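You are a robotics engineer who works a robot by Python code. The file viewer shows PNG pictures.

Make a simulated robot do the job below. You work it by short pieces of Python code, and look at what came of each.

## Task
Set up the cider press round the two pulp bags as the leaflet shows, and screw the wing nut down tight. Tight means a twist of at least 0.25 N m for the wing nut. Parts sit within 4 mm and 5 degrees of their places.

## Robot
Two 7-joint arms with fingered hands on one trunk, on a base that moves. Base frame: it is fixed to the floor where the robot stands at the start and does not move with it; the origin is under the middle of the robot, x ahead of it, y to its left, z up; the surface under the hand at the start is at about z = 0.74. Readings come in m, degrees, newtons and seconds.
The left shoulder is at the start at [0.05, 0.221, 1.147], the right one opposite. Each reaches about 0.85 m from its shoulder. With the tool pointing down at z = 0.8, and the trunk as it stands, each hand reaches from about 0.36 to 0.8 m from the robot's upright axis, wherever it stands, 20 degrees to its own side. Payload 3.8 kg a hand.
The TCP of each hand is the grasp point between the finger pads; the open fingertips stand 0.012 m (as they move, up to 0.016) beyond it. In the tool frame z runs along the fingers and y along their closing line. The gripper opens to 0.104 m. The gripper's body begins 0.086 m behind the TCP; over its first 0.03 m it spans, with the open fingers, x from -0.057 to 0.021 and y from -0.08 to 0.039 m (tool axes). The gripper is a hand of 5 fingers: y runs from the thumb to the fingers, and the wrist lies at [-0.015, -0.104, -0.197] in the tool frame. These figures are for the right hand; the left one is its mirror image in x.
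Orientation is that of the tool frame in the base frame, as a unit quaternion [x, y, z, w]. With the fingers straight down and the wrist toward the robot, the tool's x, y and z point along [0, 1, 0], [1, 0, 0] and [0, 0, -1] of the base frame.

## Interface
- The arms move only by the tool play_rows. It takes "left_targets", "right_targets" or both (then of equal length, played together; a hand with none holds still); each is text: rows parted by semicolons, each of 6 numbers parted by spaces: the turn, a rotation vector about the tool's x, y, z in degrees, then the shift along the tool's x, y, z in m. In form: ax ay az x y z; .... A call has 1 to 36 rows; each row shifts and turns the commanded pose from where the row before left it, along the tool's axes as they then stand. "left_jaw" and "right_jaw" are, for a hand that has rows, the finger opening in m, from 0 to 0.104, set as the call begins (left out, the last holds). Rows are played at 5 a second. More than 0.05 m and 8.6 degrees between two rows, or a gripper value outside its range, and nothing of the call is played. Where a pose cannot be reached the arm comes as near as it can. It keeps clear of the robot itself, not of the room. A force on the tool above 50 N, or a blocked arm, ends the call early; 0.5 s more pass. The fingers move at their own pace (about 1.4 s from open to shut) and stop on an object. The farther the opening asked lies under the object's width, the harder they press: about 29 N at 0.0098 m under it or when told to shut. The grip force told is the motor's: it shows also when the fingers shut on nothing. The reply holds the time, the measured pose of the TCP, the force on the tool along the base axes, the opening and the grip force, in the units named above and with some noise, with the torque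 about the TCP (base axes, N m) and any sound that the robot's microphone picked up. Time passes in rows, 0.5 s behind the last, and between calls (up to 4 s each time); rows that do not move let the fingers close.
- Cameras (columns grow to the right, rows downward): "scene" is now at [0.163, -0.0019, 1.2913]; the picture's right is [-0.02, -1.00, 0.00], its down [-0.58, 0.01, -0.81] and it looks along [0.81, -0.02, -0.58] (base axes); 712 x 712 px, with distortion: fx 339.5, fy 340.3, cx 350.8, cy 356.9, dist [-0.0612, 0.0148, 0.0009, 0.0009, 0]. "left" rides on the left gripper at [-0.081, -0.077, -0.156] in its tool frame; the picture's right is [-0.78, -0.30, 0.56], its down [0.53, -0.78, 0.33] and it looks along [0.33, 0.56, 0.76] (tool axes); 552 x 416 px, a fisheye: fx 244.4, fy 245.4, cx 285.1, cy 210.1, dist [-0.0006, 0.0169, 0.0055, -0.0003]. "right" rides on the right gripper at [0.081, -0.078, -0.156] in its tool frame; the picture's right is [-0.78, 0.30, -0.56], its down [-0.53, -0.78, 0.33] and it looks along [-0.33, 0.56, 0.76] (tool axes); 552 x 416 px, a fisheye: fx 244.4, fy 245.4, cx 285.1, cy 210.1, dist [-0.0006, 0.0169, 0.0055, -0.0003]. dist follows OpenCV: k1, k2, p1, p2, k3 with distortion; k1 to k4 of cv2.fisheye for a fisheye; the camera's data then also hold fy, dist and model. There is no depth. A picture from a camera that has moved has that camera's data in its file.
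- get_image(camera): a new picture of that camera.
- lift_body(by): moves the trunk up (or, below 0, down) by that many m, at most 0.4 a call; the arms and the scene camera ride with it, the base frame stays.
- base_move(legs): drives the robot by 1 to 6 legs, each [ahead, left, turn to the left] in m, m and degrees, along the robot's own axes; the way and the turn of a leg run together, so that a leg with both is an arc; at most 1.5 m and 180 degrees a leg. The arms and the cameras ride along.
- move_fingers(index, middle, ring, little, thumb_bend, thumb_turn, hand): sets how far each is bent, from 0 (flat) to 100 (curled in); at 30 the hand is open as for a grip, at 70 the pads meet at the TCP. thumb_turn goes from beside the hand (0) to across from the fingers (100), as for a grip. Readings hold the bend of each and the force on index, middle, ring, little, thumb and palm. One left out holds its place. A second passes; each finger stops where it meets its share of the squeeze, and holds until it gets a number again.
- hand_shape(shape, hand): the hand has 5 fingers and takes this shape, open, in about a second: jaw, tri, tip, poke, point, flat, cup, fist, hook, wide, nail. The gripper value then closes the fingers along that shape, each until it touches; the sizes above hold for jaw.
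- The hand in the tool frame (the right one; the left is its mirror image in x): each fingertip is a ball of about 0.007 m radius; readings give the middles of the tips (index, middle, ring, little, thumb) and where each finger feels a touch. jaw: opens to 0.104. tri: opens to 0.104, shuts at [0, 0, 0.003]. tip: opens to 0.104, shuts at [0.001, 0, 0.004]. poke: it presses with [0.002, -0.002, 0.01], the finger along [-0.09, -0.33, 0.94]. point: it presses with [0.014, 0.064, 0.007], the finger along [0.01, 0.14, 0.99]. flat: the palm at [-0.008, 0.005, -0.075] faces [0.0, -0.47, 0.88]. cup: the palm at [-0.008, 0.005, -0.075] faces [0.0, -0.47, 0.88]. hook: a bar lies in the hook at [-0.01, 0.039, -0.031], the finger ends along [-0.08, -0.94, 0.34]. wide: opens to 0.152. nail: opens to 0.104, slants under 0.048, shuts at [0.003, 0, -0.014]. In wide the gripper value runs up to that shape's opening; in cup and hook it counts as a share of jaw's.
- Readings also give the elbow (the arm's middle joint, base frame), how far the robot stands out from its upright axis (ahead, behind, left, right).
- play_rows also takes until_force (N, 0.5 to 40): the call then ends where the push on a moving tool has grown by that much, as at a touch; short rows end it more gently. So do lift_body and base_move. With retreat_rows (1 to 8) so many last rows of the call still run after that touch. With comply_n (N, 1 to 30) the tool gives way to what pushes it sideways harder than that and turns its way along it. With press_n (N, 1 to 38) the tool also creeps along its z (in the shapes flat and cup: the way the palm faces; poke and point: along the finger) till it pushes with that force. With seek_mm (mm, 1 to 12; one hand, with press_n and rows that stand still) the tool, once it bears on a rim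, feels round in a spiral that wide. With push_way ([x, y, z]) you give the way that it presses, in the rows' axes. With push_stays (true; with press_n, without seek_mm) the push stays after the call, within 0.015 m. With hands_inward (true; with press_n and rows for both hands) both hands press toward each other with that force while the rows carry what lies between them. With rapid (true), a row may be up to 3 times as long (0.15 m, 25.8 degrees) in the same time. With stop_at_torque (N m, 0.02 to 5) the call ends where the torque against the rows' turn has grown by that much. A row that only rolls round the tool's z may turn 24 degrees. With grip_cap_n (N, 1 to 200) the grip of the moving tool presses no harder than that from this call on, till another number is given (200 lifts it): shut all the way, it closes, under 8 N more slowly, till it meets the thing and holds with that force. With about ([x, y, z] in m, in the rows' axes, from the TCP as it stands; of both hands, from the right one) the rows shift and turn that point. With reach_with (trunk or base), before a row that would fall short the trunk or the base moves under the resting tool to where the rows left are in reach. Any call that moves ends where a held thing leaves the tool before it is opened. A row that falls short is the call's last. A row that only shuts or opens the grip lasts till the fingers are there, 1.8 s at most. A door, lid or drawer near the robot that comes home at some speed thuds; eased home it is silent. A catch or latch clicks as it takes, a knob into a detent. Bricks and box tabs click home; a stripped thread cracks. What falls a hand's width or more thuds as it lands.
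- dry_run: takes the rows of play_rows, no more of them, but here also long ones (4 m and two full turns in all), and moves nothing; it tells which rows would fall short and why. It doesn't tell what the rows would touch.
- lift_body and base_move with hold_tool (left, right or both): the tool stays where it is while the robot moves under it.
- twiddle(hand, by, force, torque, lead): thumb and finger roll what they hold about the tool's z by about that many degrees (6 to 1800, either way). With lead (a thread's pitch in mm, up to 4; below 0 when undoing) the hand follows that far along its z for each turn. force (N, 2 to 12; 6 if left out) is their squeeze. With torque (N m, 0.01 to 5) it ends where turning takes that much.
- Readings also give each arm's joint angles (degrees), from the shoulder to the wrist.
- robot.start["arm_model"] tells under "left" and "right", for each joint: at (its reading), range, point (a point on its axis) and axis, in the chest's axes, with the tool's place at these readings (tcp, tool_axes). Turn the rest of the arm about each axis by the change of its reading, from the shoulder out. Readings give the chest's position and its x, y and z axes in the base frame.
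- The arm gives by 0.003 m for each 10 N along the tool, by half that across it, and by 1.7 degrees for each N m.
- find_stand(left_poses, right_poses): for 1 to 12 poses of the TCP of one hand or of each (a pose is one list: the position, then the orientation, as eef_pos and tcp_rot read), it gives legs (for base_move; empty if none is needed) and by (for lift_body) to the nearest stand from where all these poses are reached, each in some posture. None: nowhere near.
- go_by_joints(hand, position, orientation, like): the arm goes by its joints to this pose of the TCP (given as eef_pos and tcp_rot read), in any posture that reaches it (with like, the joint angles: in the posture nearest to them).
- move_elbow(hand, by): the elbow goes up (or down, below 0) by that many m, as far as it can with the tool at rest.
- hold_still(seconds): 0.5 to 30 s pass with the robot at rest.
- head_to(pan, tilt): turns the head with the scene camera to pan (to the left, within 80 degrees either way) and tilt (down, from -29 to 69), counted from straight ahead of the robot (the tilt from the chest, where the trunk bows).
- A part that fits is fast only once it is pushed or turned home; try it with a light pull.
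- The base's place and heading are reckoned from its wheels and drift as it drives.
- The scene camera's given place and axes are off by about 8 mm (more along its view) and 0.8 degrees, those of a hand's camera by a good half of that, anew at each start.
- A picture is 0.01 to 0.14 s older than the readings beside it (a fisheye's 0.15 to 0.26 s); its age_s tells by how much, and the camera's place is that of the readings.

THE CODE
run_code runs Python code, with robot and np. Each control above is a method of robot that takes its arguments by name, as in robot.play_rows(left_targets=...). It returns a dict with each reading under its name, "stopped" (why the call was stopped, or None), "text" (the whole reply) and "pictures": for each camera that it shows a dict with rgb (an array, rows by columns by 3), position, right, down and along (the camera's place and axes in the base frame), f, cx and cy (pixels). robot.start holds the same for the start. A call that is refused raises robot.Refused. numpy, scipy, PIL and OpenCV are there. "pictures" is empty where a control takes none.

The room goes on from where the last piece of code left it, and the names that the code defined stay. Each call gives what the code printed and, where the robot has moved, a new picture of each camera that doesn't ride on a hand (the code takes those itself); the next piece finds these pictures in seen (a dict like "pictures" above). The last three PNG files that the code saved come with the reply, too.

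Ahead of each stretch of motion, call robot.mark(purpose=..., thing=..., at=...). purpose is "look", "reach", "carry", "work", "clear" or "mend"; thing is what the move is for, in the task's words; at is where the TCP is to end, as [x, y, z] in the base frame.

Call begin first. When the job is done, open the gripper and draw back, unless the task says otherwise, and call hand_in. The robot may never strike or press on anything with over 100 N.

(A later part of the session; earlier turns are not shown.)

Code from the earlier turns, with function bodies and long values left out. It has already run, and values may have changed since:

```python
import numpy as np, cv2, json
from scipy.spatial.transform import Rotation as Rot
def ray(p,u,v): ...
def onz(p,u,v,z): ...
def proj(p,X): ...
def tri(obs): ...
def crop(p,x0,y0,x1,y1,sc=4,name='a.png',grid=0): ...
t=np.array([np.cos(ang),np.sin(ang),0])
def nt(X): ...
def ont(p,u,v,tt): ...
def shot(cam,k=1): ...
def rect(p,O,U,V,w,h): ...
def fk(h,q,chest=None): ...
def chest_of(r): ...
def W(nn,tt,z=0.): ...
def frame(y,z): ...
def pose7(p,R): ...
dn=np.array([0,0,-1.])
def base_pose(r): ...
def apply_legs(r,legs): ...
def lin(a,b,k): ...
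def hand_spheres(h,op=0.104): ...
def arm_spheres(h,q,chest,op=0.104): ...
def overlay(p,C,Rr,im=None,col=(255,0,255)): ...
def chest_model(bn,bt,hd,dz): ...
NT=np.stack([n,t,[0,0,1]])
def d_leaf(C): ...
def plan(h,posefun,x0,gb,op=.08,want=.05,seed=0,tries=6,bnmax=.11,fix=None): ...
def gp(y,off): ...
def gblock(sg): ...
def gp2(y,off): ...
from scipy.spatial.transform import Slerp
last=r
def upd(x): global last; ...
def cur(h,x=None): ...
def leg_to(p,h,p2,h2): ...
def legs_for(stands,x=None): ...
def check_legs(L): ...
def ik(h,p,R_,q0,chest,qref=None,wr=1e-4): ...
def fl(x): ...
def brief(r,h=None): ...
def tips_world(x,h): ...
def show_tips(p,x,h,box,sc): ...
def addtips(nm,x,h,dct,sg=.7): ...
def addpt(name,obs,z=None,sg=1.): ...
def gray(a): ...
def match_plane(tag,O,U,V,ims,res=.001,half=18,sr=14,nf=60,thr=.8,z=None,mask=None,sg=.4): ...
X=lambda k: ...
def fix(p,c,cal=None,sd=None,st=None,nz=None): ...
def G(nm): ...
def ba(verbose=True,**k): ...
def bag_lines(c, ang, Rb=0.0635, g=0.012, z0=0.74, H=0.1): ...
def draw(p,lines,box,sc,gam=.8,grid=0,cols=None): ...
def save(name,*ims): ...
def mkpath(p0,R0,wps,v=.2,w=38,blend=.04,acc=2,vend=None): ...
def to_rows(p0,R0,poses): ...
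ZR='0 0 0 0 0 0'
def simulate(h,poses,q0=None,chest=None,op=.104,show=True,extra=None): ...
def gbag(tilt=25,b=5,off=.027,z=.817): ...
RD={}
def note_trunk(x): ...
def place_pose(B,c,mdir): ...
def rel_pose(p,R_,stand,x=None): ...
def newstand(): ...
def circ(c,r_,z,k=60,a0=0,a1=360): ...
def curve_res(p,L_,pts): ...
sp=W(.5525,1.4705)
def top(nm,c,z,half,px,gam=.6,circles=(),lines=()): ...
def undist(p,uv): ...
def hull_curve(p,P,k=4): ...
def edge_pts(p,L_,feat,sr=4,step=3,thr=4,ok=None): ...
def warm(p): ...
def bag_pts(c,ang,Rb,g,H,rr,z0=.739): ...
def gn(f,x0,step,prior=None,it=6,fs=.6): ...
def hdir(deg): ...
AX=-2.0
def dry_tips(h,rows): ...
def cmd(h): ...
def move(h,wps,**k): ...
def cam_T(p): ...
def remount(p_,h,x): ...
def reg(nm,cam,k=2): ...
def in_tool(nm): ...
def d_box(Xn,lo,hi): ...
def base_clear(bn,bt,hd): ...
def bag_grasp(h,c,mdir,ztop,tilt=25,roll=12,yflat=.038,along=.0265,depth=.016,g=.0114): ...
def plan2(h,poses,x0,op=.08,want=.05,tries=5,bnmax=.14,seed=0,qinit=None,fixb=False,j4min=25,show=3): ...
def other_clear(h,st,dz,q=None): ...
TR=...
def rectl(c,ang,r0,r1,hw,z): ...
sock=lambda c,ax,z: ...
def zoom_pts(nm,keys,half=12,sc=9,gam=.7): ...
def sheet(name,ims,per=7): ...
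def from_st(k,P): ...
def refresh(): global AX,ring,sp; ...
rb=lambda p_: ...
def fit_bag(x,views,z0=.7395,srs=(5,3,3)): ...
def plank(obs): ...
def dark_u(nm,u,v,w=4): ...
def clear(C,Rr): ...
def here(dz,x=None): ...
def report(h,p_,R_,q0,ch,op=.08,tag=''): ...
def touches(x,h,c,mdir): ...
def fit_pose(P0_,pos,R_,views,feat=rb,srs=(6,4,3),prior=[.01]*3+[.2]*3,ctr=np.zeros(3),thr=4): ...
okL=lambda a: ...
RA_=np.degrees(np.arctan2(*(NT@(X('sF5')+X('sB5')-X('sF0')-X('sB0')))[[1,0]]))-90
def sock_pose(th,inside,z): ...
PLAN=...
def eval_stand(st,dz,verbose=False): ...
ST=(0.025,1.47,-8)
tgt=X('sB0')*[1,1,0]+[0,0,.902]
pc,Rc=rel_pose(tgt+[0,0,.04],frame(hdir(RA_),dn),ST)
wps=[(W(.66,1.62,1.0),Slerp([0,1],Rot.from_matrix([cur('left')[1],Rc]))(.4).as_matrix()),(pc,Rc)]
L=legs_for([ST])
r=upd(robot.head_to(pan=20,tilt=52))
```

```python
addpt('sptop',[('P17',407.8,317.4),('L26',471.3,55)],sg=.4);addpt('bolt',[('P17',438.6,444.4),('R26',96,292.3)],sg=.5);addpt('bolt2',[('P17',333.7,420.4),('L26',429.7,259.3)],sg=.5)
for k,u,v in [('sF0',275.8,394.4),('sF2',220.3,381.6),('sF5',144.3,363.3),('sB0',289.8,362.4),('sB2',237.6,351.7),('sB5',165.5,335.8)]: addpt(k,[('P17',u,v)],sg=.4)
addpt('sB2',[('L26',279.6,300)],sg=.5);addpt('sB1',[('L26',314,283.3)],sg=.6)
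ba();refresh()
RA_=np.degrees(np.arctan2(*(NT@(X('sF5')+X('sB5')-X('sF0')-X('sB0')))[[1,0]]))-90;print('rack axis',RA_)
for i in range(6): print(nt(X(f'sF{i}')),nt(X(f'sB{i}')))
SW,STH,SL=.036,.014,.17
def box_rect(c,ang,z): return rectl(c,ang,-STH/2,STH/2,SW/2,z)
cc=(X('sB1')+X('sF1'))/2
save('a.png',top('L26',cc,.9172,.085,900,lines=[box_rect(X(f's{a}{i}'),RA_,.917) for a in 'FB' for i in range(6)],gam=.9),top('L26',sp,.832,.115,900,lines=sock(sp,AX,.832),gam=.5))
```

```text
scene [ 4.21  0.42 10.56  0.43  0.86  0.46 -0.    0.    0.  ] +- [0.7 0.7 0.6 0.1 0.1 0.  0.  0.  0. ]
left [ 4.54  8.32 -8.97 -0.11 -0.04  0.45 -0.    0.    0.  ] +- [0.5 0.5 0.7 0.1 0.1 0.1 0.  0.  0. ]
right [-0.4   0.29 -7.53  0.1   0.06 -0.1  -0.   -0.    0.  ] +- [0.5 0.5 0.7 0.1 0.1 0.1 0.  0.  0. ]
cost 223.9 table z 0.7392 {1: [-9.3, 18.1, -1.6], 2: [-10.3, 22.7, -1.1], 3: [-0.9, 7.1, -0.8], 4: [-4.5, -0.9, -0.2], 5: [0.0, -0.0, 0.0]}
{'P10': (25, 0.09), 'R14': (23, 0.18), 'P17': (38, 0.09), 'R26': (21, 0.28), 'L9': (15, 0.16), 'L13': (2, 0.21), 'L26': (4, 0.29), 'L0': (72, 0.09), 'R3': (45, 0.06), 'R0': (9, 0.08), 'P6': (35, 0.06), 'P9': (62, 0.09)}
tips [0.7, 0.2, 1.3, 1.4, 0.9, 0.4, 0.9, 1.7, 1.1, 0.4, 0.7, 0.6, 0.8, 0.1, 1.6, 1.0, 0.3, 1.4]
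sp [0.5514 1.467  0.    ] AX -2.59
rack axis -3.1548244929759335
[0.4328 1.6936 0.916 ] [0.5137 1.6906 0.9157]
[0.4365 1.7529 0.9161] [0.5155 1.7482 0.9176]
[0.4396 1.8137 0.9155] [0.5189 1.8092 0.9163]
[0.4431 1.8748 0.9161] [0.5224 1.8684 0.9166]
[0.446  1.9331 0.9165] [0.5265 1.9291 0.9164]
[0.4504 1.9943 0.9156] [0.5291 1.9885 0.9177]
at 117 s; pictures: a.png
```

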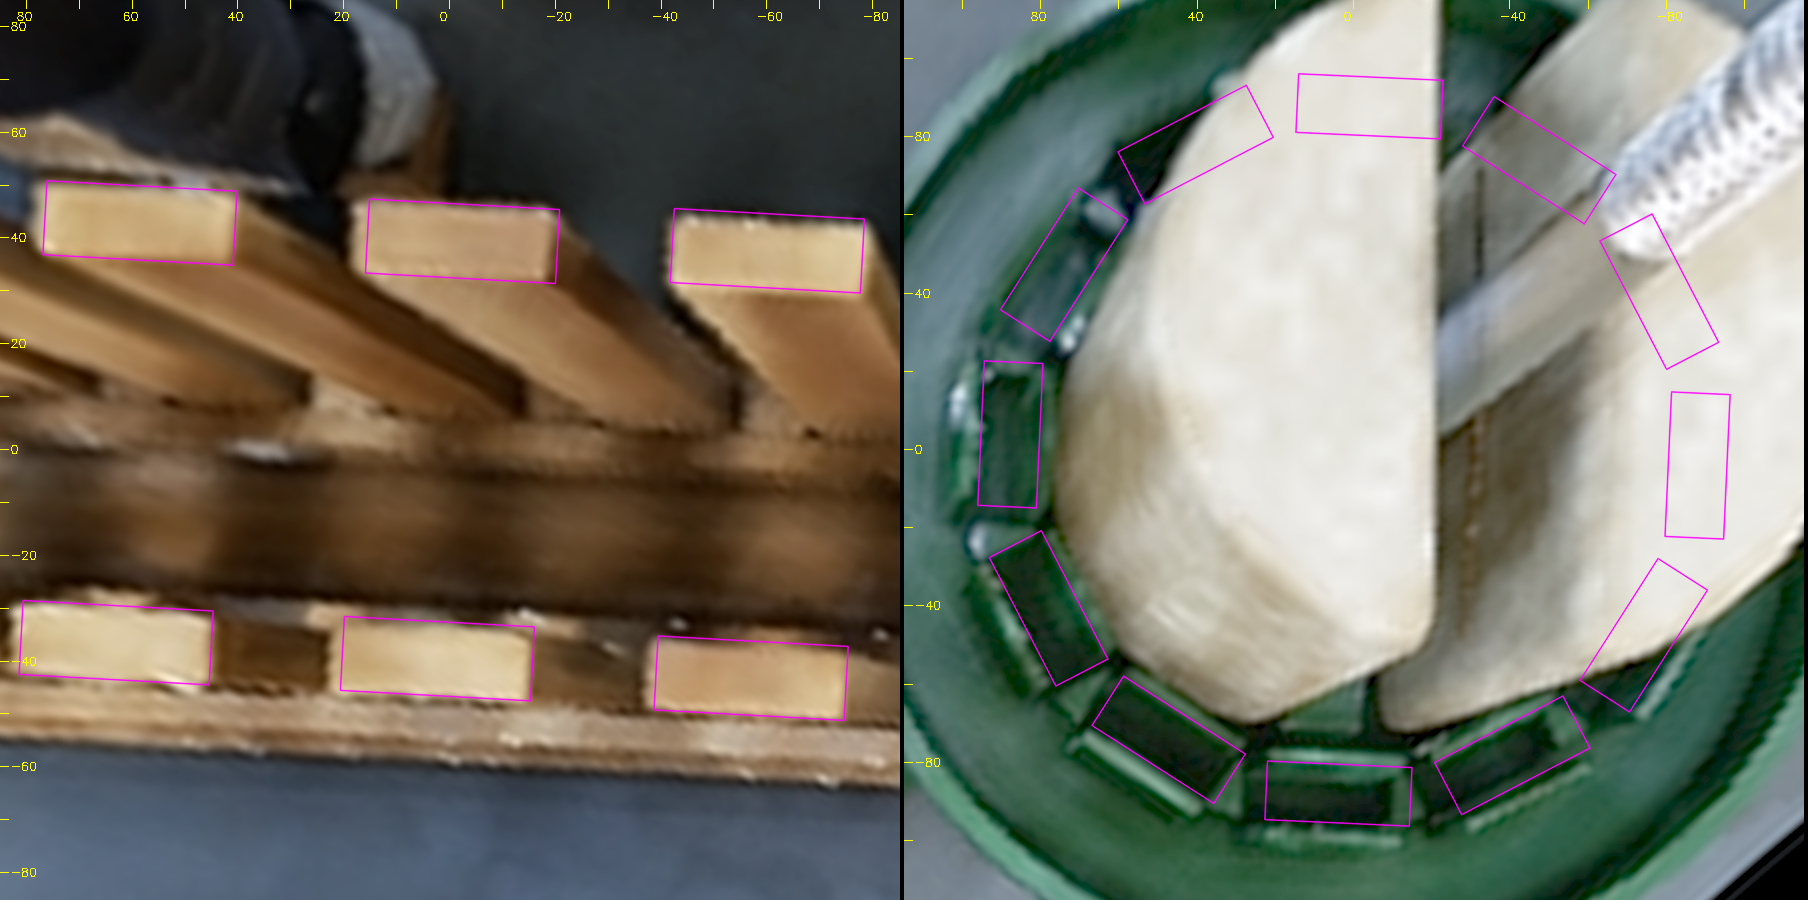

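```python
SW=.0375
rc=np.mean([X(f's{a}{i}') for a in 'FB' for i in range(6)],0)
def stave_xy(a,i): return rc*[1,1,0]+hdir(RA_)*(.04 if a=='B' else -.04)+hdir(RA_+90)*(.06*(i-2.5)+.0004)
print([ (nt(X(f's{a}{i}')-stave_xy(a,i))[:2]*1e3).round(1).tolist() for a in 'FB' for i in range(6)])
ZTOP=.9165;DEP=.018;Rpick=frame(hdir(RA_),dn)
pk=stave_xy('B',0)+[0,0,ZTOP-DEP]
robot.mark(purpose='reach',thing='stave',at=fl(pk))
r=move('left',[(pk+[0,0,.04],Rpick),(pk,Rpick)],v=[.18,.08],jaw=.036)
reg('La','left',2)
r=upd(robot.play_rows(left_targets=ZR,left_jaw=0.0,grip_cap_n=16));brief(r,'left');print(r['left_fingertips'])
reg('Lb','left',2);pg_,Rg_=cur('left')
robot.mark(purpose='carry',thing='stave',at=fl(sock_pose(-60,'thumb',.962)[0]))
r=move('left',[(pk+[0,0,.035],Rpick),(pk+[0,0,.11],Rpick)],v=[.08,.18],still=0)
reg('Lc','left',2);reg('P18','scene',2)
def box_pts(L_=None):
    L_=SL if L_ is None else L_
    return np.array([[x*SW/2,y*STH/2,z] for x in (-1,1) for y in (-1,1) for z in (0,L_)])   # stave frame: z down from its top
def box_edges(P): return [P[[i,j]] for i in range(8) for j in range(i) if bin(i^j).count('1')==1]
def held(nm,T): p_,R_=cur('left',RD[nm]);return (box_pts()@T[1].T+T[0])@R_.T+p_
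T0=(Rg_.T@(stave_xy('B',0)+[0,0,ZTOP]-pg_),Rg_.T@Rpick)
save('a.png',draw(G('Lb'),box_edges(held('Lb',T0)),(230,170,370,330),4.5,grid=10),draw(G('Lc'),box_edges(held('Lc',T0)),(230,170,370,330),4.5,grid=10),draw(G('P18'),box_edges(held('P18',T0)),(240,290,340,420),5.5,grid=10))
```

```text
[[-0.2, -0.6], [0.2, -1.2], [-0.1, -0.3], [0.1, 0.8], [-0.2, -0.7], [0.9, 0.6], [0.7, 0.8], [-0.8, -1.5], [-0.6, -0.4], [-0.4, -1.1], [0.4, -0.4], [-0.4, -0.8]]
t 119.8 stopped None base [0.0307 1.4738] -8.100000000000001 chest [1.0254, 1.0636, 1.3671]
left nt [0.5129 1.6892 0.8996] F [0.6, -0.4, 1.2] M [0.0, 0.01, 0.01] w 0.0356 g 0.1 [0.1, 0.0, 0.1, 0.0, 0.1, 0.0] q [-3.3, 30.4, -11.1, 102.6, 14.4, -57.8, 24.7]
  * left joints allow a turn about the tool's z of [190.0, -180.0]
   off target mm [ 0.  -0.6  1.1] deg 0.14
t 121.3 stopped None base [0.0307 1.4738] -8.100000000000001 chest [1.0255, 1.0635, 1.3671]
left nt [0.5132 1.6893 0.8996] F [0.0, -0.3, 1.3] M [-0.02, 0.02, 0.02] w 0.0106 g 15.5 [5.4, 5.4, 0.0, 0.0, 10.8, 0.0] q [-3.3, 30.4, -11.2, 102.6, 14.4, -57.8, 24.7]
  * left_mean force [0.01, 0.02, -0.15]
  * left_touch [[-0.0082, 0.0093, 0.004], [0.0087, 0.0088, 0.0039], None, None, [0.0003, -0.0053, 0.0028]]
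  * right_mean force [0.16, -0.1, -0.05]
  * left joints allow a turn about the tool's z of [190.0, -180.0]
[[-0.0081, 0.0127, 0.0042], [0.0086, 0.0132, 0.0036], [0.0251, -0.0072, -0.0572], [0.0357, -0.0085, -0.0638], [0.0008, -0.0106, 0.0033]]
t 123.1 stopped None base [0.0307 1.4738] -8.100000000000001 chest [1.0255, 1.0635, 1.3671]
left nt [0.5131 1.6905 1.0091] F [0.1, 0.1, -0.6] M [0.0, 0.01, -0.02] w 0.0105 g 15.7 [7.4, 6.9, 0.0, 0.0, 14.3, 0.0] q [0.0, 34.8, -6.0, 116.9, 21.1, -74.8, 25.1]
  * left_touch [[-0.0092, 0.0088, 0.0038], [0.0097, 0.0087, 0.0028], None, None, [-0.0004, -0.0053, 0.0025]]
  * left joints allow a turn about the tool's z of [200.0, -110.0]
   off target mm [0.2 0.7 0.6] deg 0.18
at 123 s; pictures: scene, a.png
```

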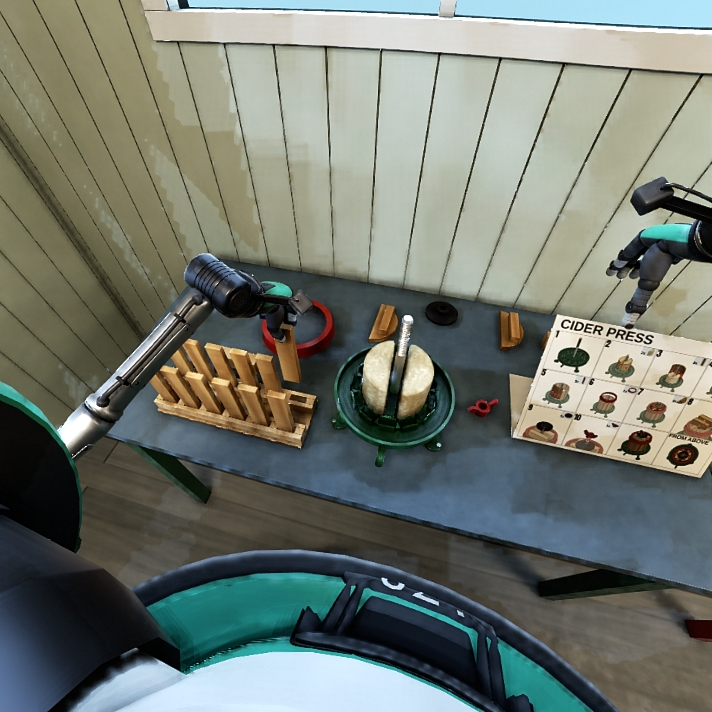

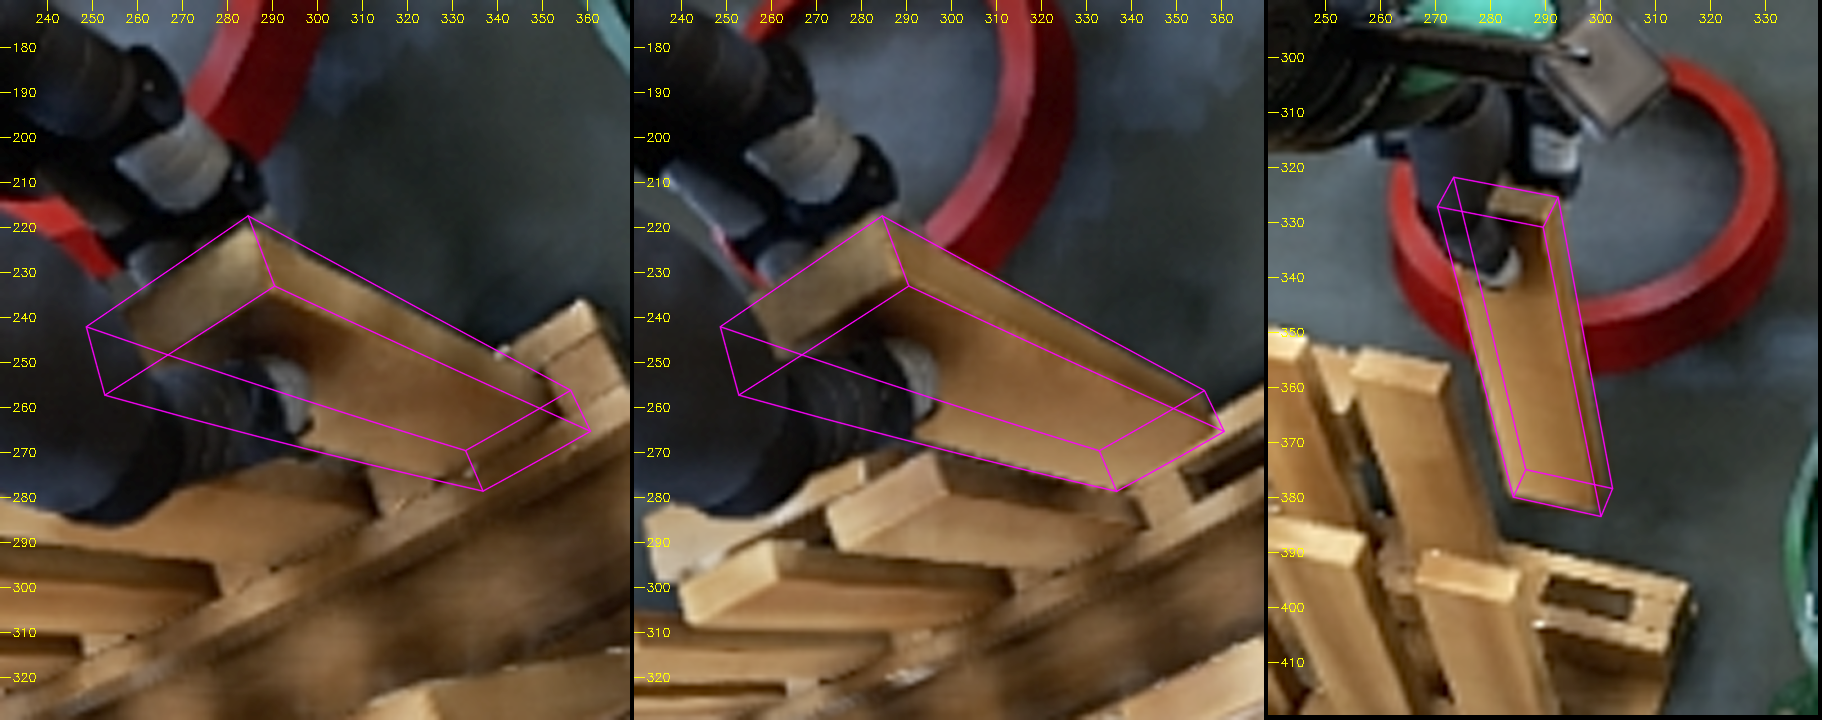

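```python
print(T0[0],np.degrees(Rot.from_matrix(T0[1]).as_rotvec()))
def tool_for(T,bottom,Rw):
    """tool pose that puts the held stave's bottom centre at `bottom` with stave axes Rw"""
    R_=Rw@T[1].T;return bottom-R_@(T[0]+T[1]@[0,0,SL]),R_
def sock_target(th,inside,z,dr=0,dl=0):
    e=hdir(AX+th);return sp+e*(.0885+dr)+hdir(AX+th+90)*dl+[0,0,z],frame(hdir(AX+th+(0 if inside=='thumb' else 180)),dn)
def ring_path(T,angs,yaws,z=.86,r_=.13): return [tool_for(T,sp+hdir(AX+a)*r_+[0,0,z],frame(hdir(AX+y),dn)) for a,y in zip(angs,yaws)]
th,ins=-60,'thumb'
wps=ring_path(T0,[62,25,-15,-50],[-15,-32,-48,-60])+[tool_for(T0,*sock_target(th,ins,.843))]
Q=simulate('left',mkpath(*cur('left'),wps,v=[.2]*4+[.08]),op=.014)
r=move('left',wps,v=[.2]*4+[.08])
reg('Ld','left',2);reg('P19','scene',2);reg('Rd','right',2)
def view_at(nm,c,half,sc,lines,gam=.6,cols=None):
    p_=G(nm);u,v=proj(p_,c)[0];H_,W_=p_['rgb'].shape[:2];x0=int(np.clip(u-half,0,W_-2*half));y0=int(np.clip(v-half,0,H_-2*half))
    return draw(p_,lines,(x0,y0,x0+2*half,y0+2*half),sc,gam=gam,grid=10,cols=cols)
def show_hover(th,T,names,name='a.png'):
    c=sock_target(th,'thumb',.84)[0];S=[rectl(sp,AX+th,.081,.096,.0195,.831)]
    out=[]
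    for nm in names:
        E_=box_edges(held(nm,T));out.append(view_at(nm,c,{'L':45,'P':30,'R':30}[nm[0]],{'L':7,'P':10,'R':10}[nm[0]],E_+S,cols=[(255,0,255)]*12+[(0,255,255)]))
    save(name,*out)
show_hover(th,T0,['Ld','P19','Rd'])
```

```text
[ 0.0005 -0.0003 -0.0169] [-0.0418  0.1066  0.077 ]
sim 16 rows; end q [ 42.   4. -32.  64.  42. -67. -30.] err 0.0 clear leaf/wall/table/spindle [0.079 0.282 0.244 0.032]
t 126.8 stopped None base [0.0308 1.4737] -8.100000000000001 chest [1.0255, 1.0633, 1.3671]
left nt [0.5914 1.389  0.9972] F [0.7, 0.7, -0.3] M [0.02, 0.0, -0.02] w 0.0099 g 15.6 [7.5, 6.8, 0.0, 0.0, 14.2, 0.0] q [42.4, 5.2, -33.8, 65.0, 43.0, -66.3, -29.0]
  * left_touch [[-0.0079, 0.0073, 0.0039], [0.0097, 0.0091, 0.0025], None, None, [0.0005, -0.007, 0.0032]]
  * left joints allow a turn about the tool's z of [40.0, -100.0]
   off target mm [-0.4  1.   1.1] deg 0.36
at 127 s; pictures: scene, a.png
```

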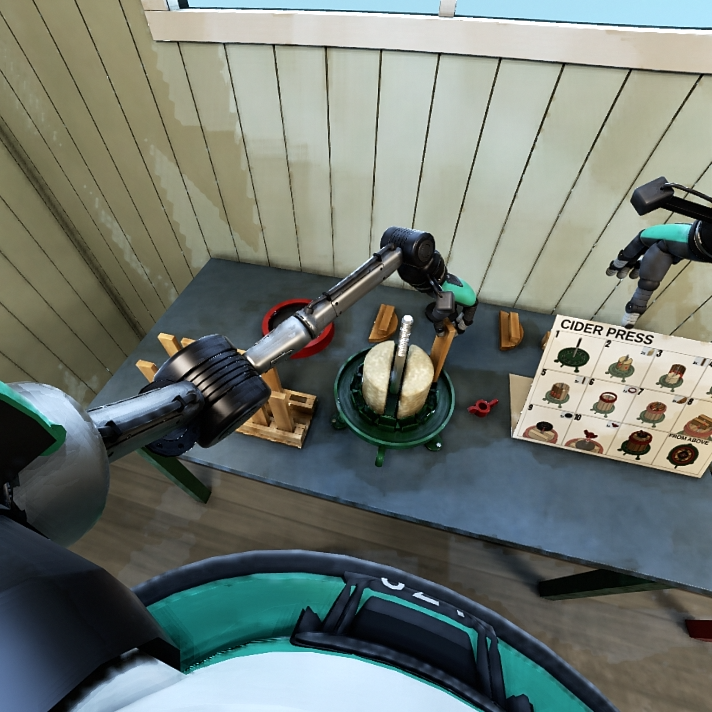

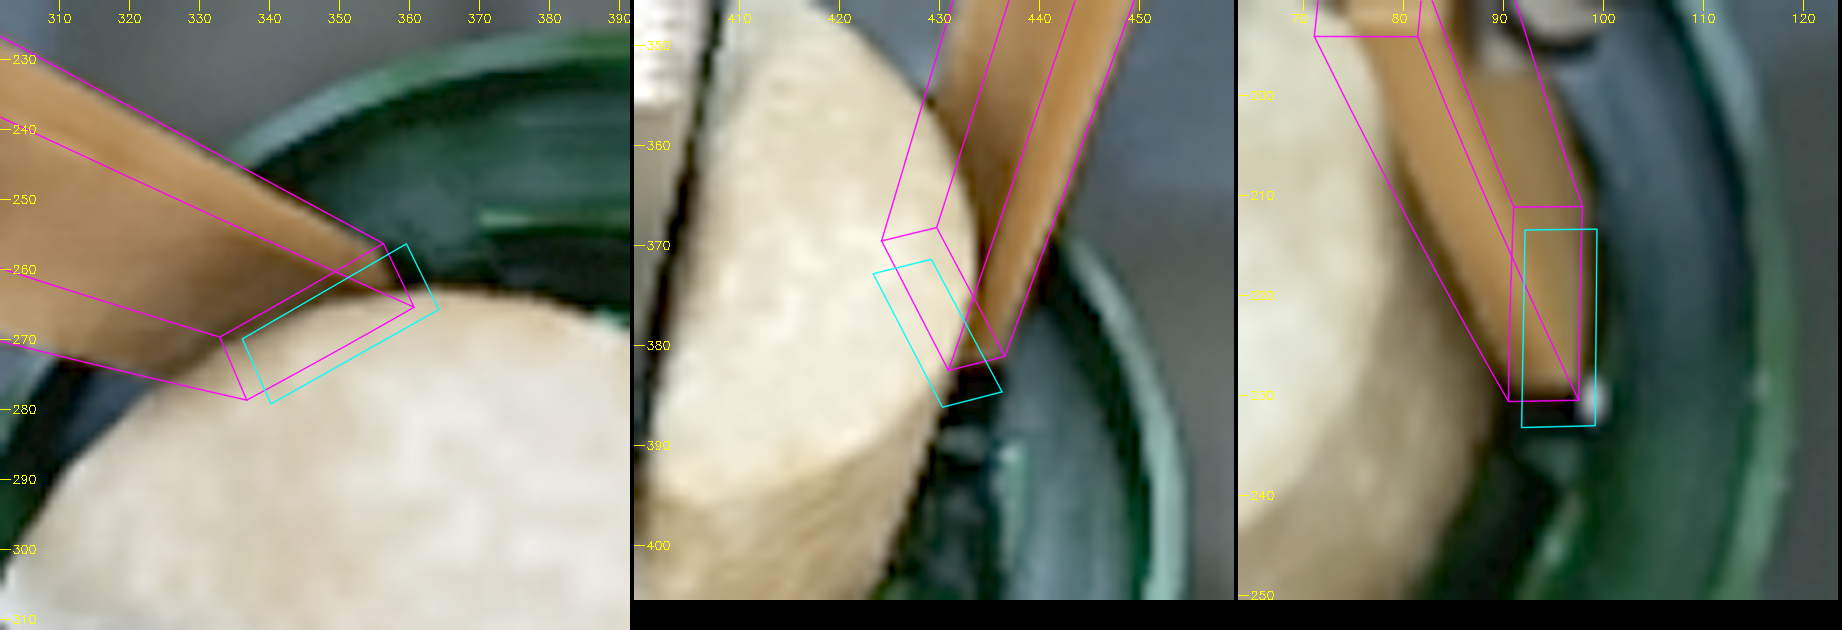

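```python
def bottom_of(T,x=None):
    p_,R_=cur('left',x);return p_+R_@(T[0]+T[1]@[0,0,SL])
def sock_err(T,th):
    b=bottom_of(T)-sp;return np.array([b@hdir(AX+th)-.0885,b@hdir(AX+th+90),b[2]])
r=move('left',[tool_for(T0,*sock_target(th,ins,.800))],v=.025,acc=0,until_force=4)
print(sock_err(T0,th))
reg('Ld','left',2);reg('P19','scene',2);reg('Rd','right',2);show_hover(th,T0,['Ld','P19','Rd'])
```

```text
t 129.1 stopped stopped in row 9 (left hand): the force on the tool changed by as much as was asked; the commanded pose now lies on the row's line, as far along as the tool got base [0.0308 1.4737] -8.100000000000001 chest [1.0252, 1.0621, 1.3671]
left nt [0.5929 1.3886 0.9623] F [-0.4, 0.7, 1.9] M [0.01, 0.03, -0.02] w 0.0098 g 16.0 [7.9, 6.6, 0.0, 0.0, 14.5, 0.0] q [41.5, 4.1, -34.1, 59.5, 43.3, -61.7, -32.4]
  * left_touch [[-0.0081, 0.0076, 0.0041], [0.0089, 0.0077, 0.0026], None, None, [-0.0001, -0.0061, 0.0031]]
  * left joints allow a turn about the tool's z of [30.0, -90.0]
  * stopped in row 9 (left hand) the force on the tool changed by as much as was asked; the commanded pose now lies on the row's line, as far along as the tool got
   off target mm [1.1 0.6 9.2] deg 0.3
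[-0.0002  0.0015  0.8092]
at 129 s; pictures: scene, a.png
```

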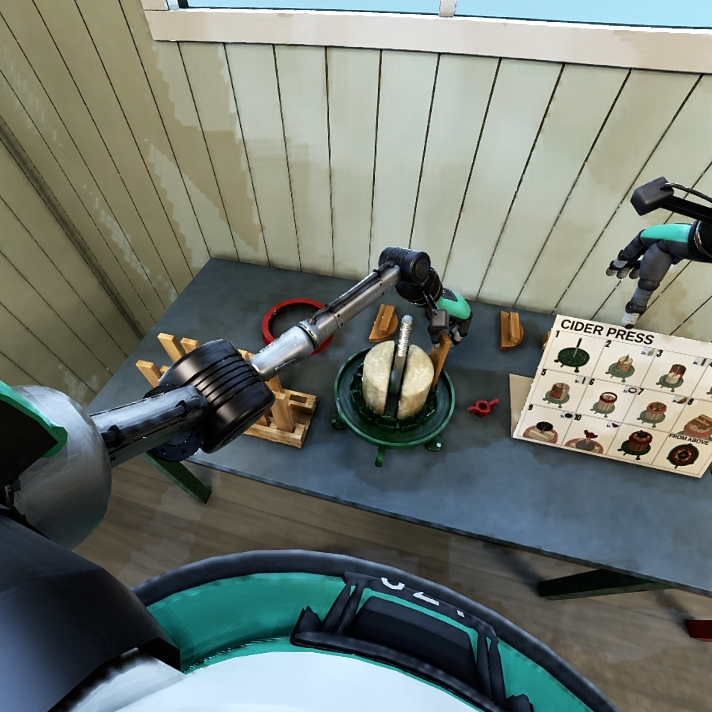

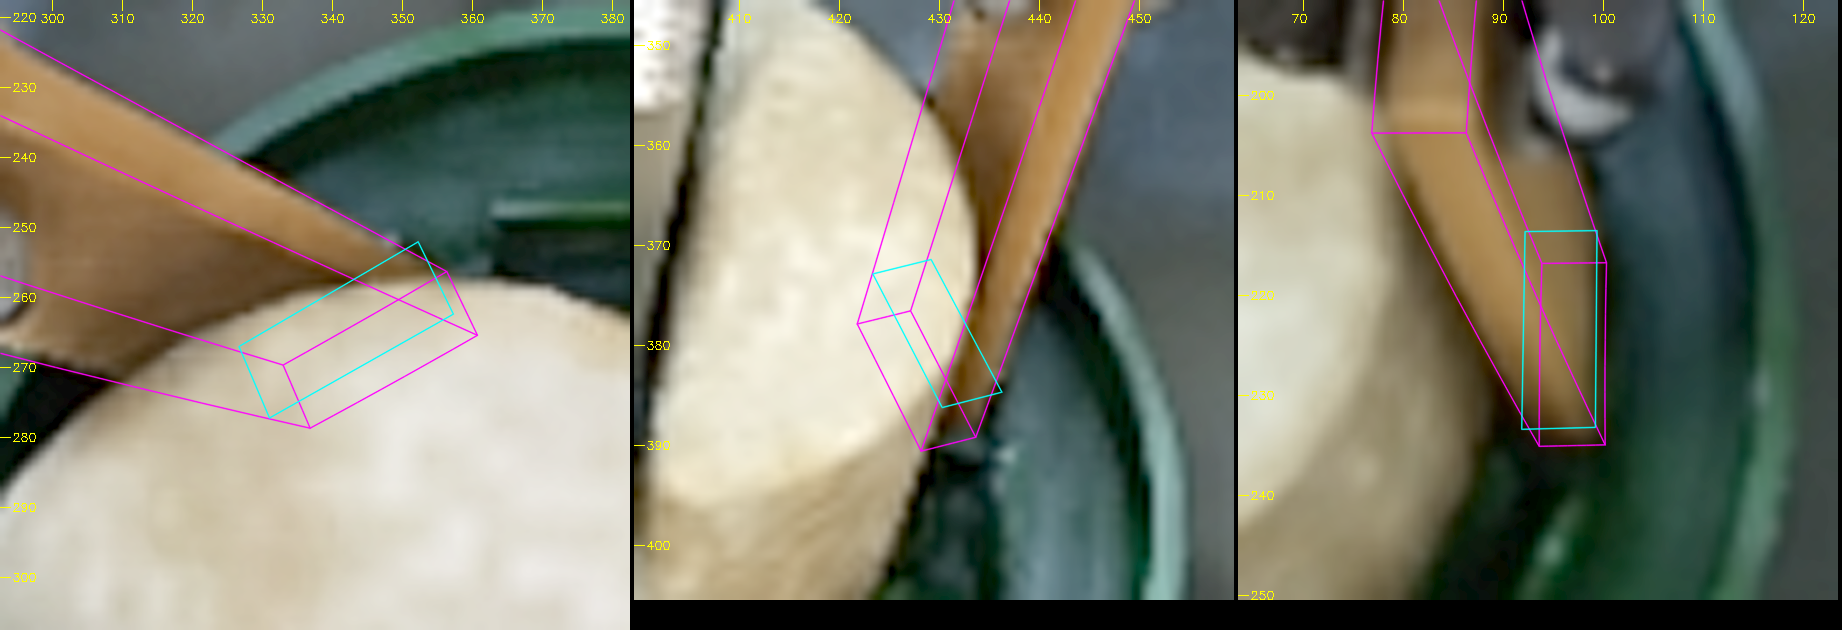

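```python
def tp(ang,r_,z,yaw): return sp+hdir(AX+ang)*r_+[0,0,z],frame(hdir(AX+yaw),dn)
def go_pick(a,i,via,check=True):
    """open, rise, pass the via poses, come down on the stave and pinch it"""
    p0,Rr0=cmd('left');pk=stave_xy(a,i)+[0,0,ZTOP-DEP-.0005]
    up=[(p0+[0,0,.045],Rr0)];wps=up+via+[(pk+[0,0,.05],Rpick),(pk,Rpick)];v=[.12]+[.22]*(len(via)+1)+[.09]
    ps=mkpath(p0,Rr0,wps,v);Q=simulate('left',ps,op=.036)
    rows=[ZR]+to_rows(p0,Rr0,ps);k=4
    robot.mark(purpose='reach',thing='stave',at=fl(pk))
    assert len(rows)<=36,len(rows)
    x=upd(robot.play_rows(left_targets=';'.join(rows),left_jaw=.036));assert not x['stopped'],x['stopped']
    e=cur('left')[0]-pk;print('at stave',a,i,(NT@e*1e3).round(1),x['left_contact_force'],x['left_finger forces'],x['left_joint angles'])
    assert np.linalg.norm(e)<.004 and max(x['left_finger forces'])<1
    x=upd(robot.play_rows(left_targets=ZR,left_jaw=0.0,grip_cap_n=16))
    pg_,Rg_=cur('left');print('grip',x['left_gripper_width'],x['left_finger forces'],x.get('left_touch'))
    assert .007<x['left_gripper_width']<.016
    return (Rg_.T@(stave_xy(a,i)+[0,0,ZTOP]-pg_),Rg_.T@Rpick)
def go_hover(T,th,ins,via,show=True):
    p0,Rr0=cmd('left');tg=tool_for(T,*sock_target(th,ins,.843))
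    wps=[(p0+[0,0,.036],Rr0)]+via+[tg];v=[.09]+[.2]*len(via)+[.08]
    ps=mkpath(p0,Rr0,wps,v);Q=simulate('left',ps,op=.014)
    robot.mark(purpose='carry',thing='stave',at=fl(tg[0]-[0,0,.034]))
    x=move('left',wps,v=v,start=(p0,Rr0),quiet=True);assert not x['stopped'],x['stopped']
    print('hover',sock_err(T,th),x['left_contact_force'],x['left_finger forces'],x['left_joint angles'])
    reg('Ld','left',1);reg('Pd','scene',1);reg('Rd','right',1)
    if show: show_hover(th,T,['Ld','Pd','Rd'])
def insert(T,th,ins,dr=0,dl=0):
    wps=[tool_for(T,*sock_target(th,ins,.838,dr,dl))] if (dr or dl) else []
    x=move('left',wps+[tool_for(T,*sock_target(th,ins,.802,dr,dl))],v=.025,acc=0,until_force=4,quiet=True)
    e=sock_err(T,th);print('inserted',th,e,x['left_contact_force'],x['left_finger forces'],(x['stopped'] or '')[:20]);return e[2]<.812
def lift_via(T,z=.86,dt=-.03): 
    p0,Rr0=cur('left');return [(p0+[0,0,z-.7465]+t*dt,Rr0)]
DONE={-60:('B',0)}
T=go_pick('F',0,[tp(-20,.11,1.025,-42),tp(30,.12,1.025,-25)])
reg('Pe','scene',2);reg('Le','left',2);reg('Re','right',2)
def seated(th,L_=None):
    b,Rw=sock_target(th,'thumb',.809);return box_pts()@Rw.T+b+[0,0,SL]
c=sock_target(-60,'thumb',.92)[0]
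save('a.png',*[view_at(nm,c,45,7,box_edges(seated(-60))) for nm in ('Pe','Re')])
```

```text
sim 18 rows; end q [-21.  29.  -4. 117.  10. -57.  25.] err 0.0 clear leaf/wall/table/spindle [-0.01   0.3    0.146  0.01 ]
at stave F 0 [ 0.1 -1.  -1.5] [-0.3, 0.2, 0.3] [0.0, 0.0, 0.1, 0.0, 0.0, 0.0] [-20.1, 35.0, -7.9, 116.5, 10.9, -55.4, 31.4]
grip 0.0086 [7.7, 7.0, 0.1, 0.1, 14.7, 0.0] [[-0.0093, 0.0071, 0.004], [0.009, 0.0065, 0.0044], None, None, [0.0007, -0.0073, 0.0032]]
at 136 s; pictures: scene, a.png
```

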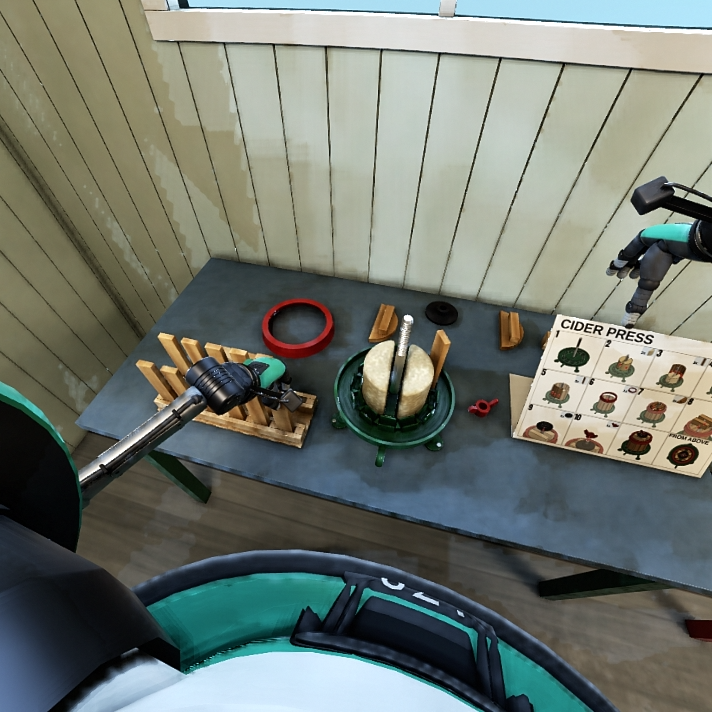

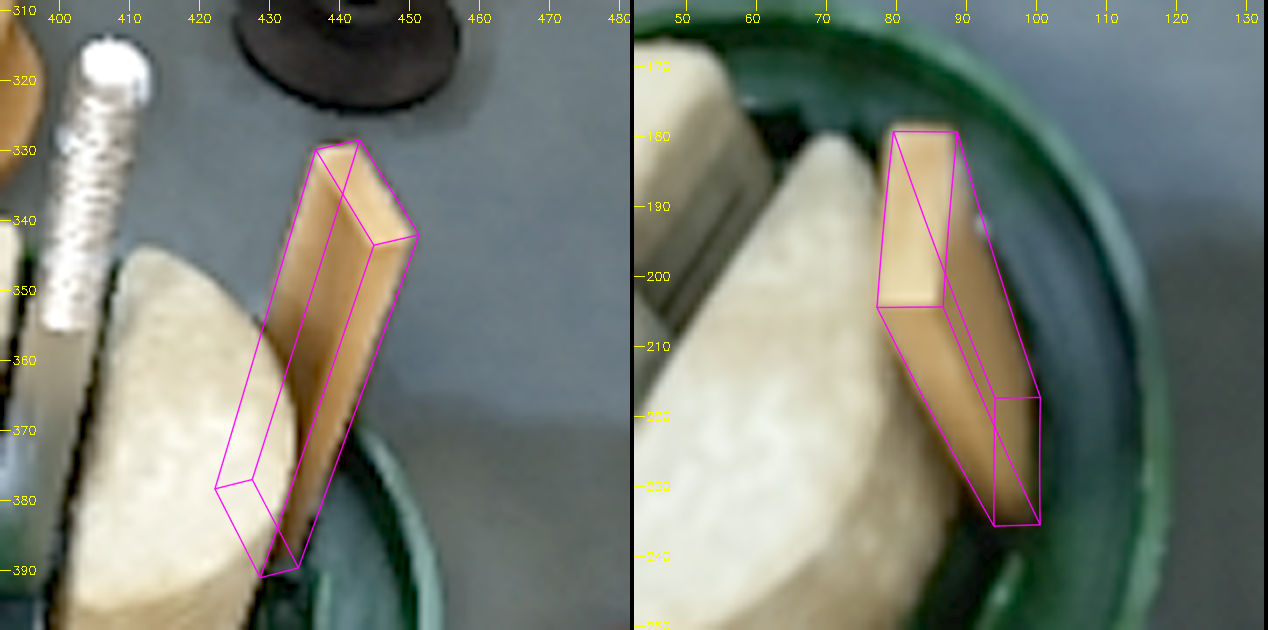

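```python
def go_hover(T,th,ins,via,show=False):
    p0,Rr0=cmd('left');tg=tool_for(T,*sock_target(th,ins,.843))
    wps=[(p0+[0,0,.068],Rr0)]+via+[tg];v=[.12]+[.2]*len(via)+[.08]
    ps=mkpath(p0,Rr0,wps,v);Q=simulate('left',ps[4:],op=.014)
    # the held stave against those that stand
    gap=9
    for p_,R_ in ps:
        P=(np.array([[x*SW/2,y*STH/2,z] for x in (-1,0,1) for y in (-1,1) for z in (SL*.5,SL)])@T[1].T+T[0])@R_.T+p_
        for k in DONE:
            loc=np.stack([(P-sp)@hdir(AX+k)-.0885,(P-sp)@hdir(AX+k+90),P[:,2]],1);gap=min(gap,d_box(loc,[-STH/2,-SW/2,.8],[STH/2,SW/2,.98]).min())
    assert gap>.0035,gap
    robot.mark(purpose='carry',thing='stave',at=fl(tg[0]-[0,0,.034]))
    x=move('left',wps,v=v,start=(p0,Rr0),quiet=True);assert not x['stopped'],x['stopped']
    print('gap',round(gap,4),'hover',sock_err(T,th),x['left_contact_force'],x['left_finger forces'],x['left_joint angles'])
    reg('Ld','left',1);reg('Pd','scene',1);reg('Rd','right',1)
    show_hover(th,T,['Ld','Pd','Rd'],'a.png')
th,ins=-30,'thumb'
go_hover(T,th,ins,ring_path(T,[65,25,-20],[-10,-20,-30]))
ok=insert(T,th,ins)
```

```text
sim 14 rows; end q [ 40.   5. -33.  68.  23. -63.   4.] err 0.0 clear leaf/wall/table/spindle [0.046 0.287 0.224 0.029]
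gap 0.006 hover [-0.0001  0.0011  0.8418] [-0.5, -0.7, -0.4] [7.7, 7.1, 0.1, 0.1, 14.8, 0.0] [41.9, 8.4, -37.9, 68.1, 26.1, -61.9, 7.0]
inserted -30 [ 0.0003 -0.0017  0.8083] [-0.8, 0.4, 1.6] [7.9, 7.1, 0.0, 0.0, 15.1, 0.0] stopped in row 9 (le
at 142 s; pictures: scene, a.png
```

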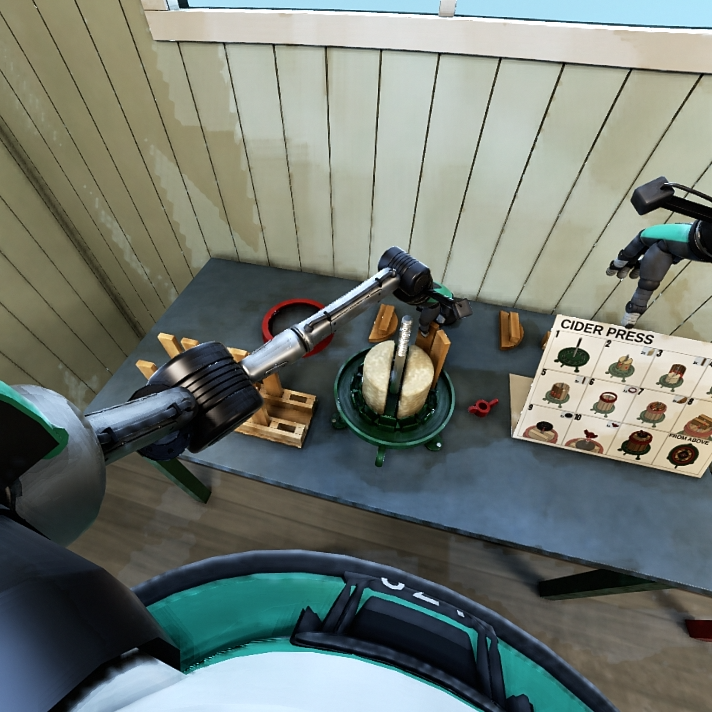

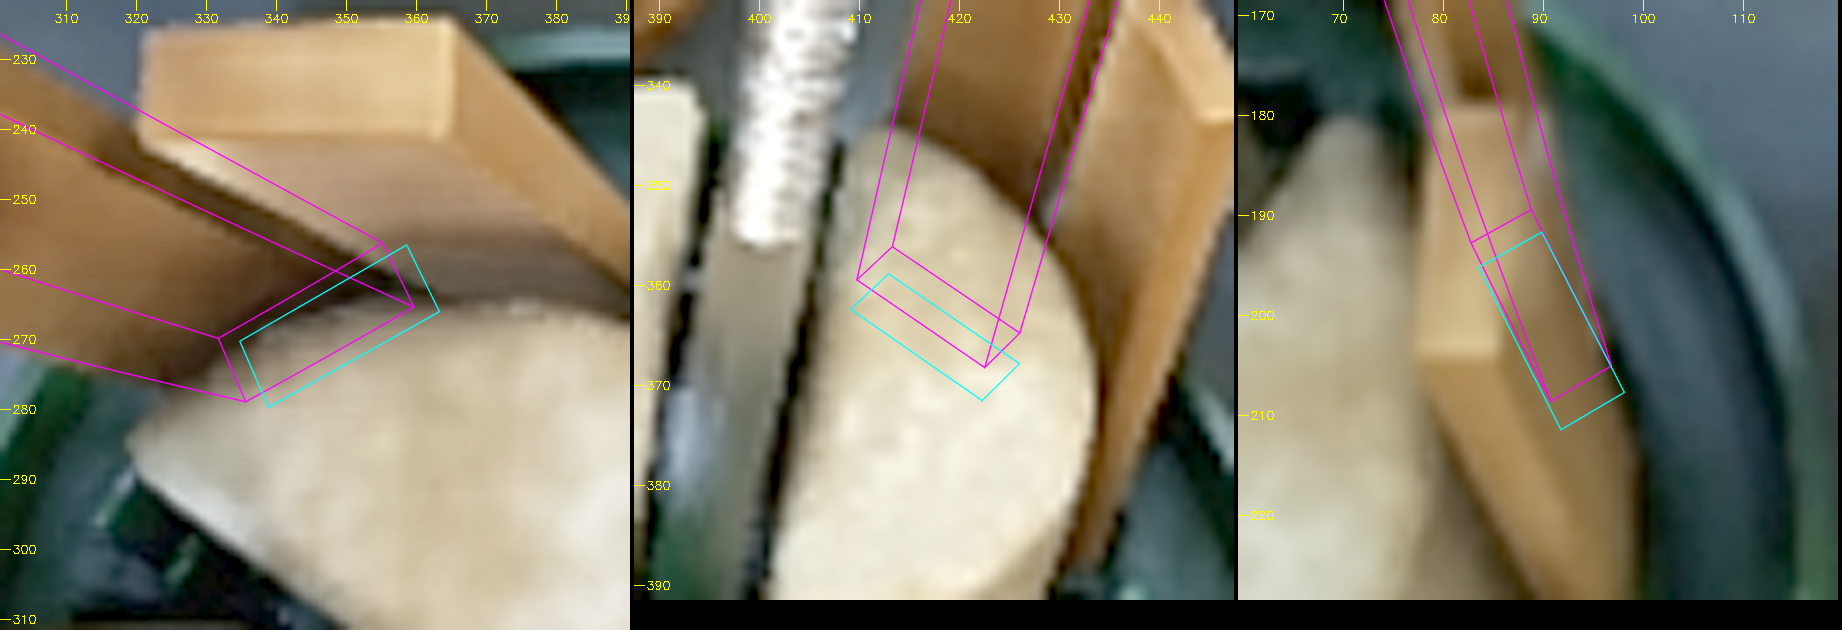

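```python
DONE[-30]=('F',0)
_gh=go_hover
def rack_gap(T,via,th,ins,mine):
    p0,Rr0=cur('left');ps=mkpath(p0,Rr0,[(p0+[0,0,.068],Rr0)]+via,[.12]+[.2]*len(via));gap=9
    for p_,R_ in ps:
        P=(np.array([[x*SW/2,y*STH/2,z] for x in (-1,0,1) for y in (-1,1) for z in (SL*.5,SL)])@T[1].T+T[0])@R_.T+p_
        for k in [(a,i) for a in 'FB' for i in range(6) if (a,i) not in DONE.values() and (a,i)!=mine]:
            c_=stave_xy(*k);loc=np.stack([(P-c_)@hdir(RA_),(P-c_)@hdir(RA_+90),P[:,2]],1);gap=min(gap,d_box(loc,[-STH/2,-SW/2,.74],[STH/2,SW/2,.917]).min())
    return gap
def do_stave(mine,th,ins,back,angs,yaws,r_=.13):
    global T
    T=go_pick(*mine,back)
    via=ring_path(T,angs,yaws,r_=r_);g_=rack_gap(T,via,th,ins,mine);assert g_>.012,g_
    go_hover(T,th,ins,via)
    ok=insert(T,th,ins)
    if ok: DONE[th]=mine
    return ok
for mine,th,back,angs,yaws in [(('B',1),0,[tp(20,.115,1.025,-20)],[65,35,8],[0,0,0]),(('F',1),30,[tp(40,.115,1.025,0)],[70,38],[18,30]),(('B',2),60,[],[72],[58])]:
    if not do_stave(mine,th,'thumb',back,angs,yaws): break
print(DONE)
```

```text
sim 16 rows; end q [ -5.  41. -10. 100.  25. -51.  24.] err 0.0 clear leaf/wall/table/spindle [-0.008  0.309  0.146  0.008]
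at stave B 1 [-0.5 -0.7  0.8] [-0.2, -0.4, -0.9] [0.1, 0.0, 0.0, 0.1, 0.1, 0.2] [-3.9, 44.5, -13.3, 100.0, 25.5, -50.3, 28.0]
grip 0.0054 [8.4, 7.6, 0.0, 0.0, 15.7, 0.1] [[-0.0096, 0.0061, 0.0054], [0.0078, 0.0067, 0.0042], None, None, [0.0001, -0.0085, 0.0037]]
Traceback (most recent call last):
  File "code78", line 20, in <module>
    if not do_stave(mine,th,'thumb',back,angs,yaws): break
           ~~~~~~~~^^^^^^^^^^^^^^^^^^^^^^^^^^^^^^^^
  File "code78", line 13, in do_stave
    T=go_pick(*mine,back)
  File "code76", line 16, in go_pick
    assert .007<x['left_gripper_width']<.016
           ^^^^^^^^^^^^^^^^^^^^^^^^^^^^^^^^^
AssertionError
at 149 s; pictures: scene
```

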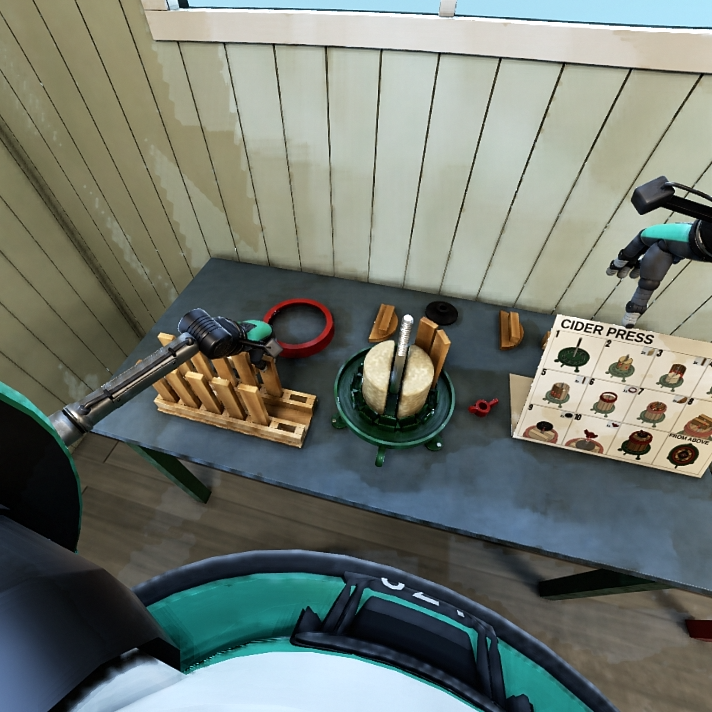

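```python
def go_pick(a,i,via):
    p0,Rr0=cmd('left');pk=stave_xy(a,i)+[0,0,ZTOP-DEP-.0005]
    wps=[(p0+[0,0,.05],Rr0)]+via+[(pk+[0,0,.055],Rpick),(pk,Rpick)];v=[.12]+[.22]*(len(via)+1)+[.09]
    ps=mkpath(p0,Rr0,wps,v,w=41);Q=simulate('left',ps[2:],op=.036)
    rows=[ZR]+to_rows(p0,Rr0,ps)
    robot.mark(purpose='reach',thing='stave',at=fl(pk))
    assert len(rows)<=36,len(rows)
    x=upd(robot.play_rows(left_targets=';'.join(rows),left_jaw=.036));assert not x['stopped'],x['stopped']
    e=cur('left')[0]-pk;print('at stave',a,i,(NT@e*1e3).round(1),x['left_contact_force'],x['left_joint angles'])
    assert np.linalg.norm(e)<.004 and max(x['left_finger forces'])<1
    x=upd(robot.play_rows(left_targets=ZR,left_jaw=0.0,grip_cap_n=16))
    return held_T(a,i)
def held_T(a,i):
    x=last;pg_,Rg_=cur('left');tc=x['left_touch'];wd=(tc[0][1]+tc[1][1])/2-tc[4][1];mid=((tc[0][1]+tc[1][1])/2+tc[4][1])/2
    T=(Rg_.T@(stave_xy(a,i)+[0,0,ZTOP]-pg_),Rg_.T@Rpick);print('grip',round(wd,4),'mid',round(mid,4),'T',T[0],x['left_finger forces'])
    assert .010<wd<.018 and x['left_finger forces'][4]>8
    return T
T=held_T('B',1);th=0
go_hover(T,th,'thumb',ring_path(T,[65,35,8],[0,0,0]))
if insert(T,th,'thumb'):
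    DONE[0]=('B',1)
    for mine,th,back,angs,yaws in [(('F',1),30,[tp(40,.115,1.025,0)],[70,38],[18,30]),(('B',2),60,[],[72],[58])]:
        if not do_stave(mine,th,'thumb',back,angs,yaws): break
print(DONE)
```

```text
grip 0.0149 mid -0.0011 T [ 0.0004  0.0001 -0.0175] [8.4, 7.6, 0.0, 0.0, 15.7, 0.1]
sim 12 rows; end q [ 40.   7. -37.  71.   6. -71.  39.] err 0.0 clear leaf/wall/table/spindle [0.048 0.302 0.225 0.031]
gap 0.006 hover [-0.0035 -0.0002  0.8436] [-0.7, 1.2, -1.4] [9.0, 6.4, 0.0, 0.0, 15.6, 0.0] [40.0, 7.3, -36.4, 71.2, 5.5, -71.5, 38.6]
inserted 0 [-0.0005  0.0006  0.8318] [-0.6, 0.5, -0.5] [8.7, 7.3, 0.0, 0.1, 15.8, 0.0] stopped in row 5 (le
{-60: ('B', 0), -30: ('F', 0)}
at 154 s; pictures: scene, a.png
```

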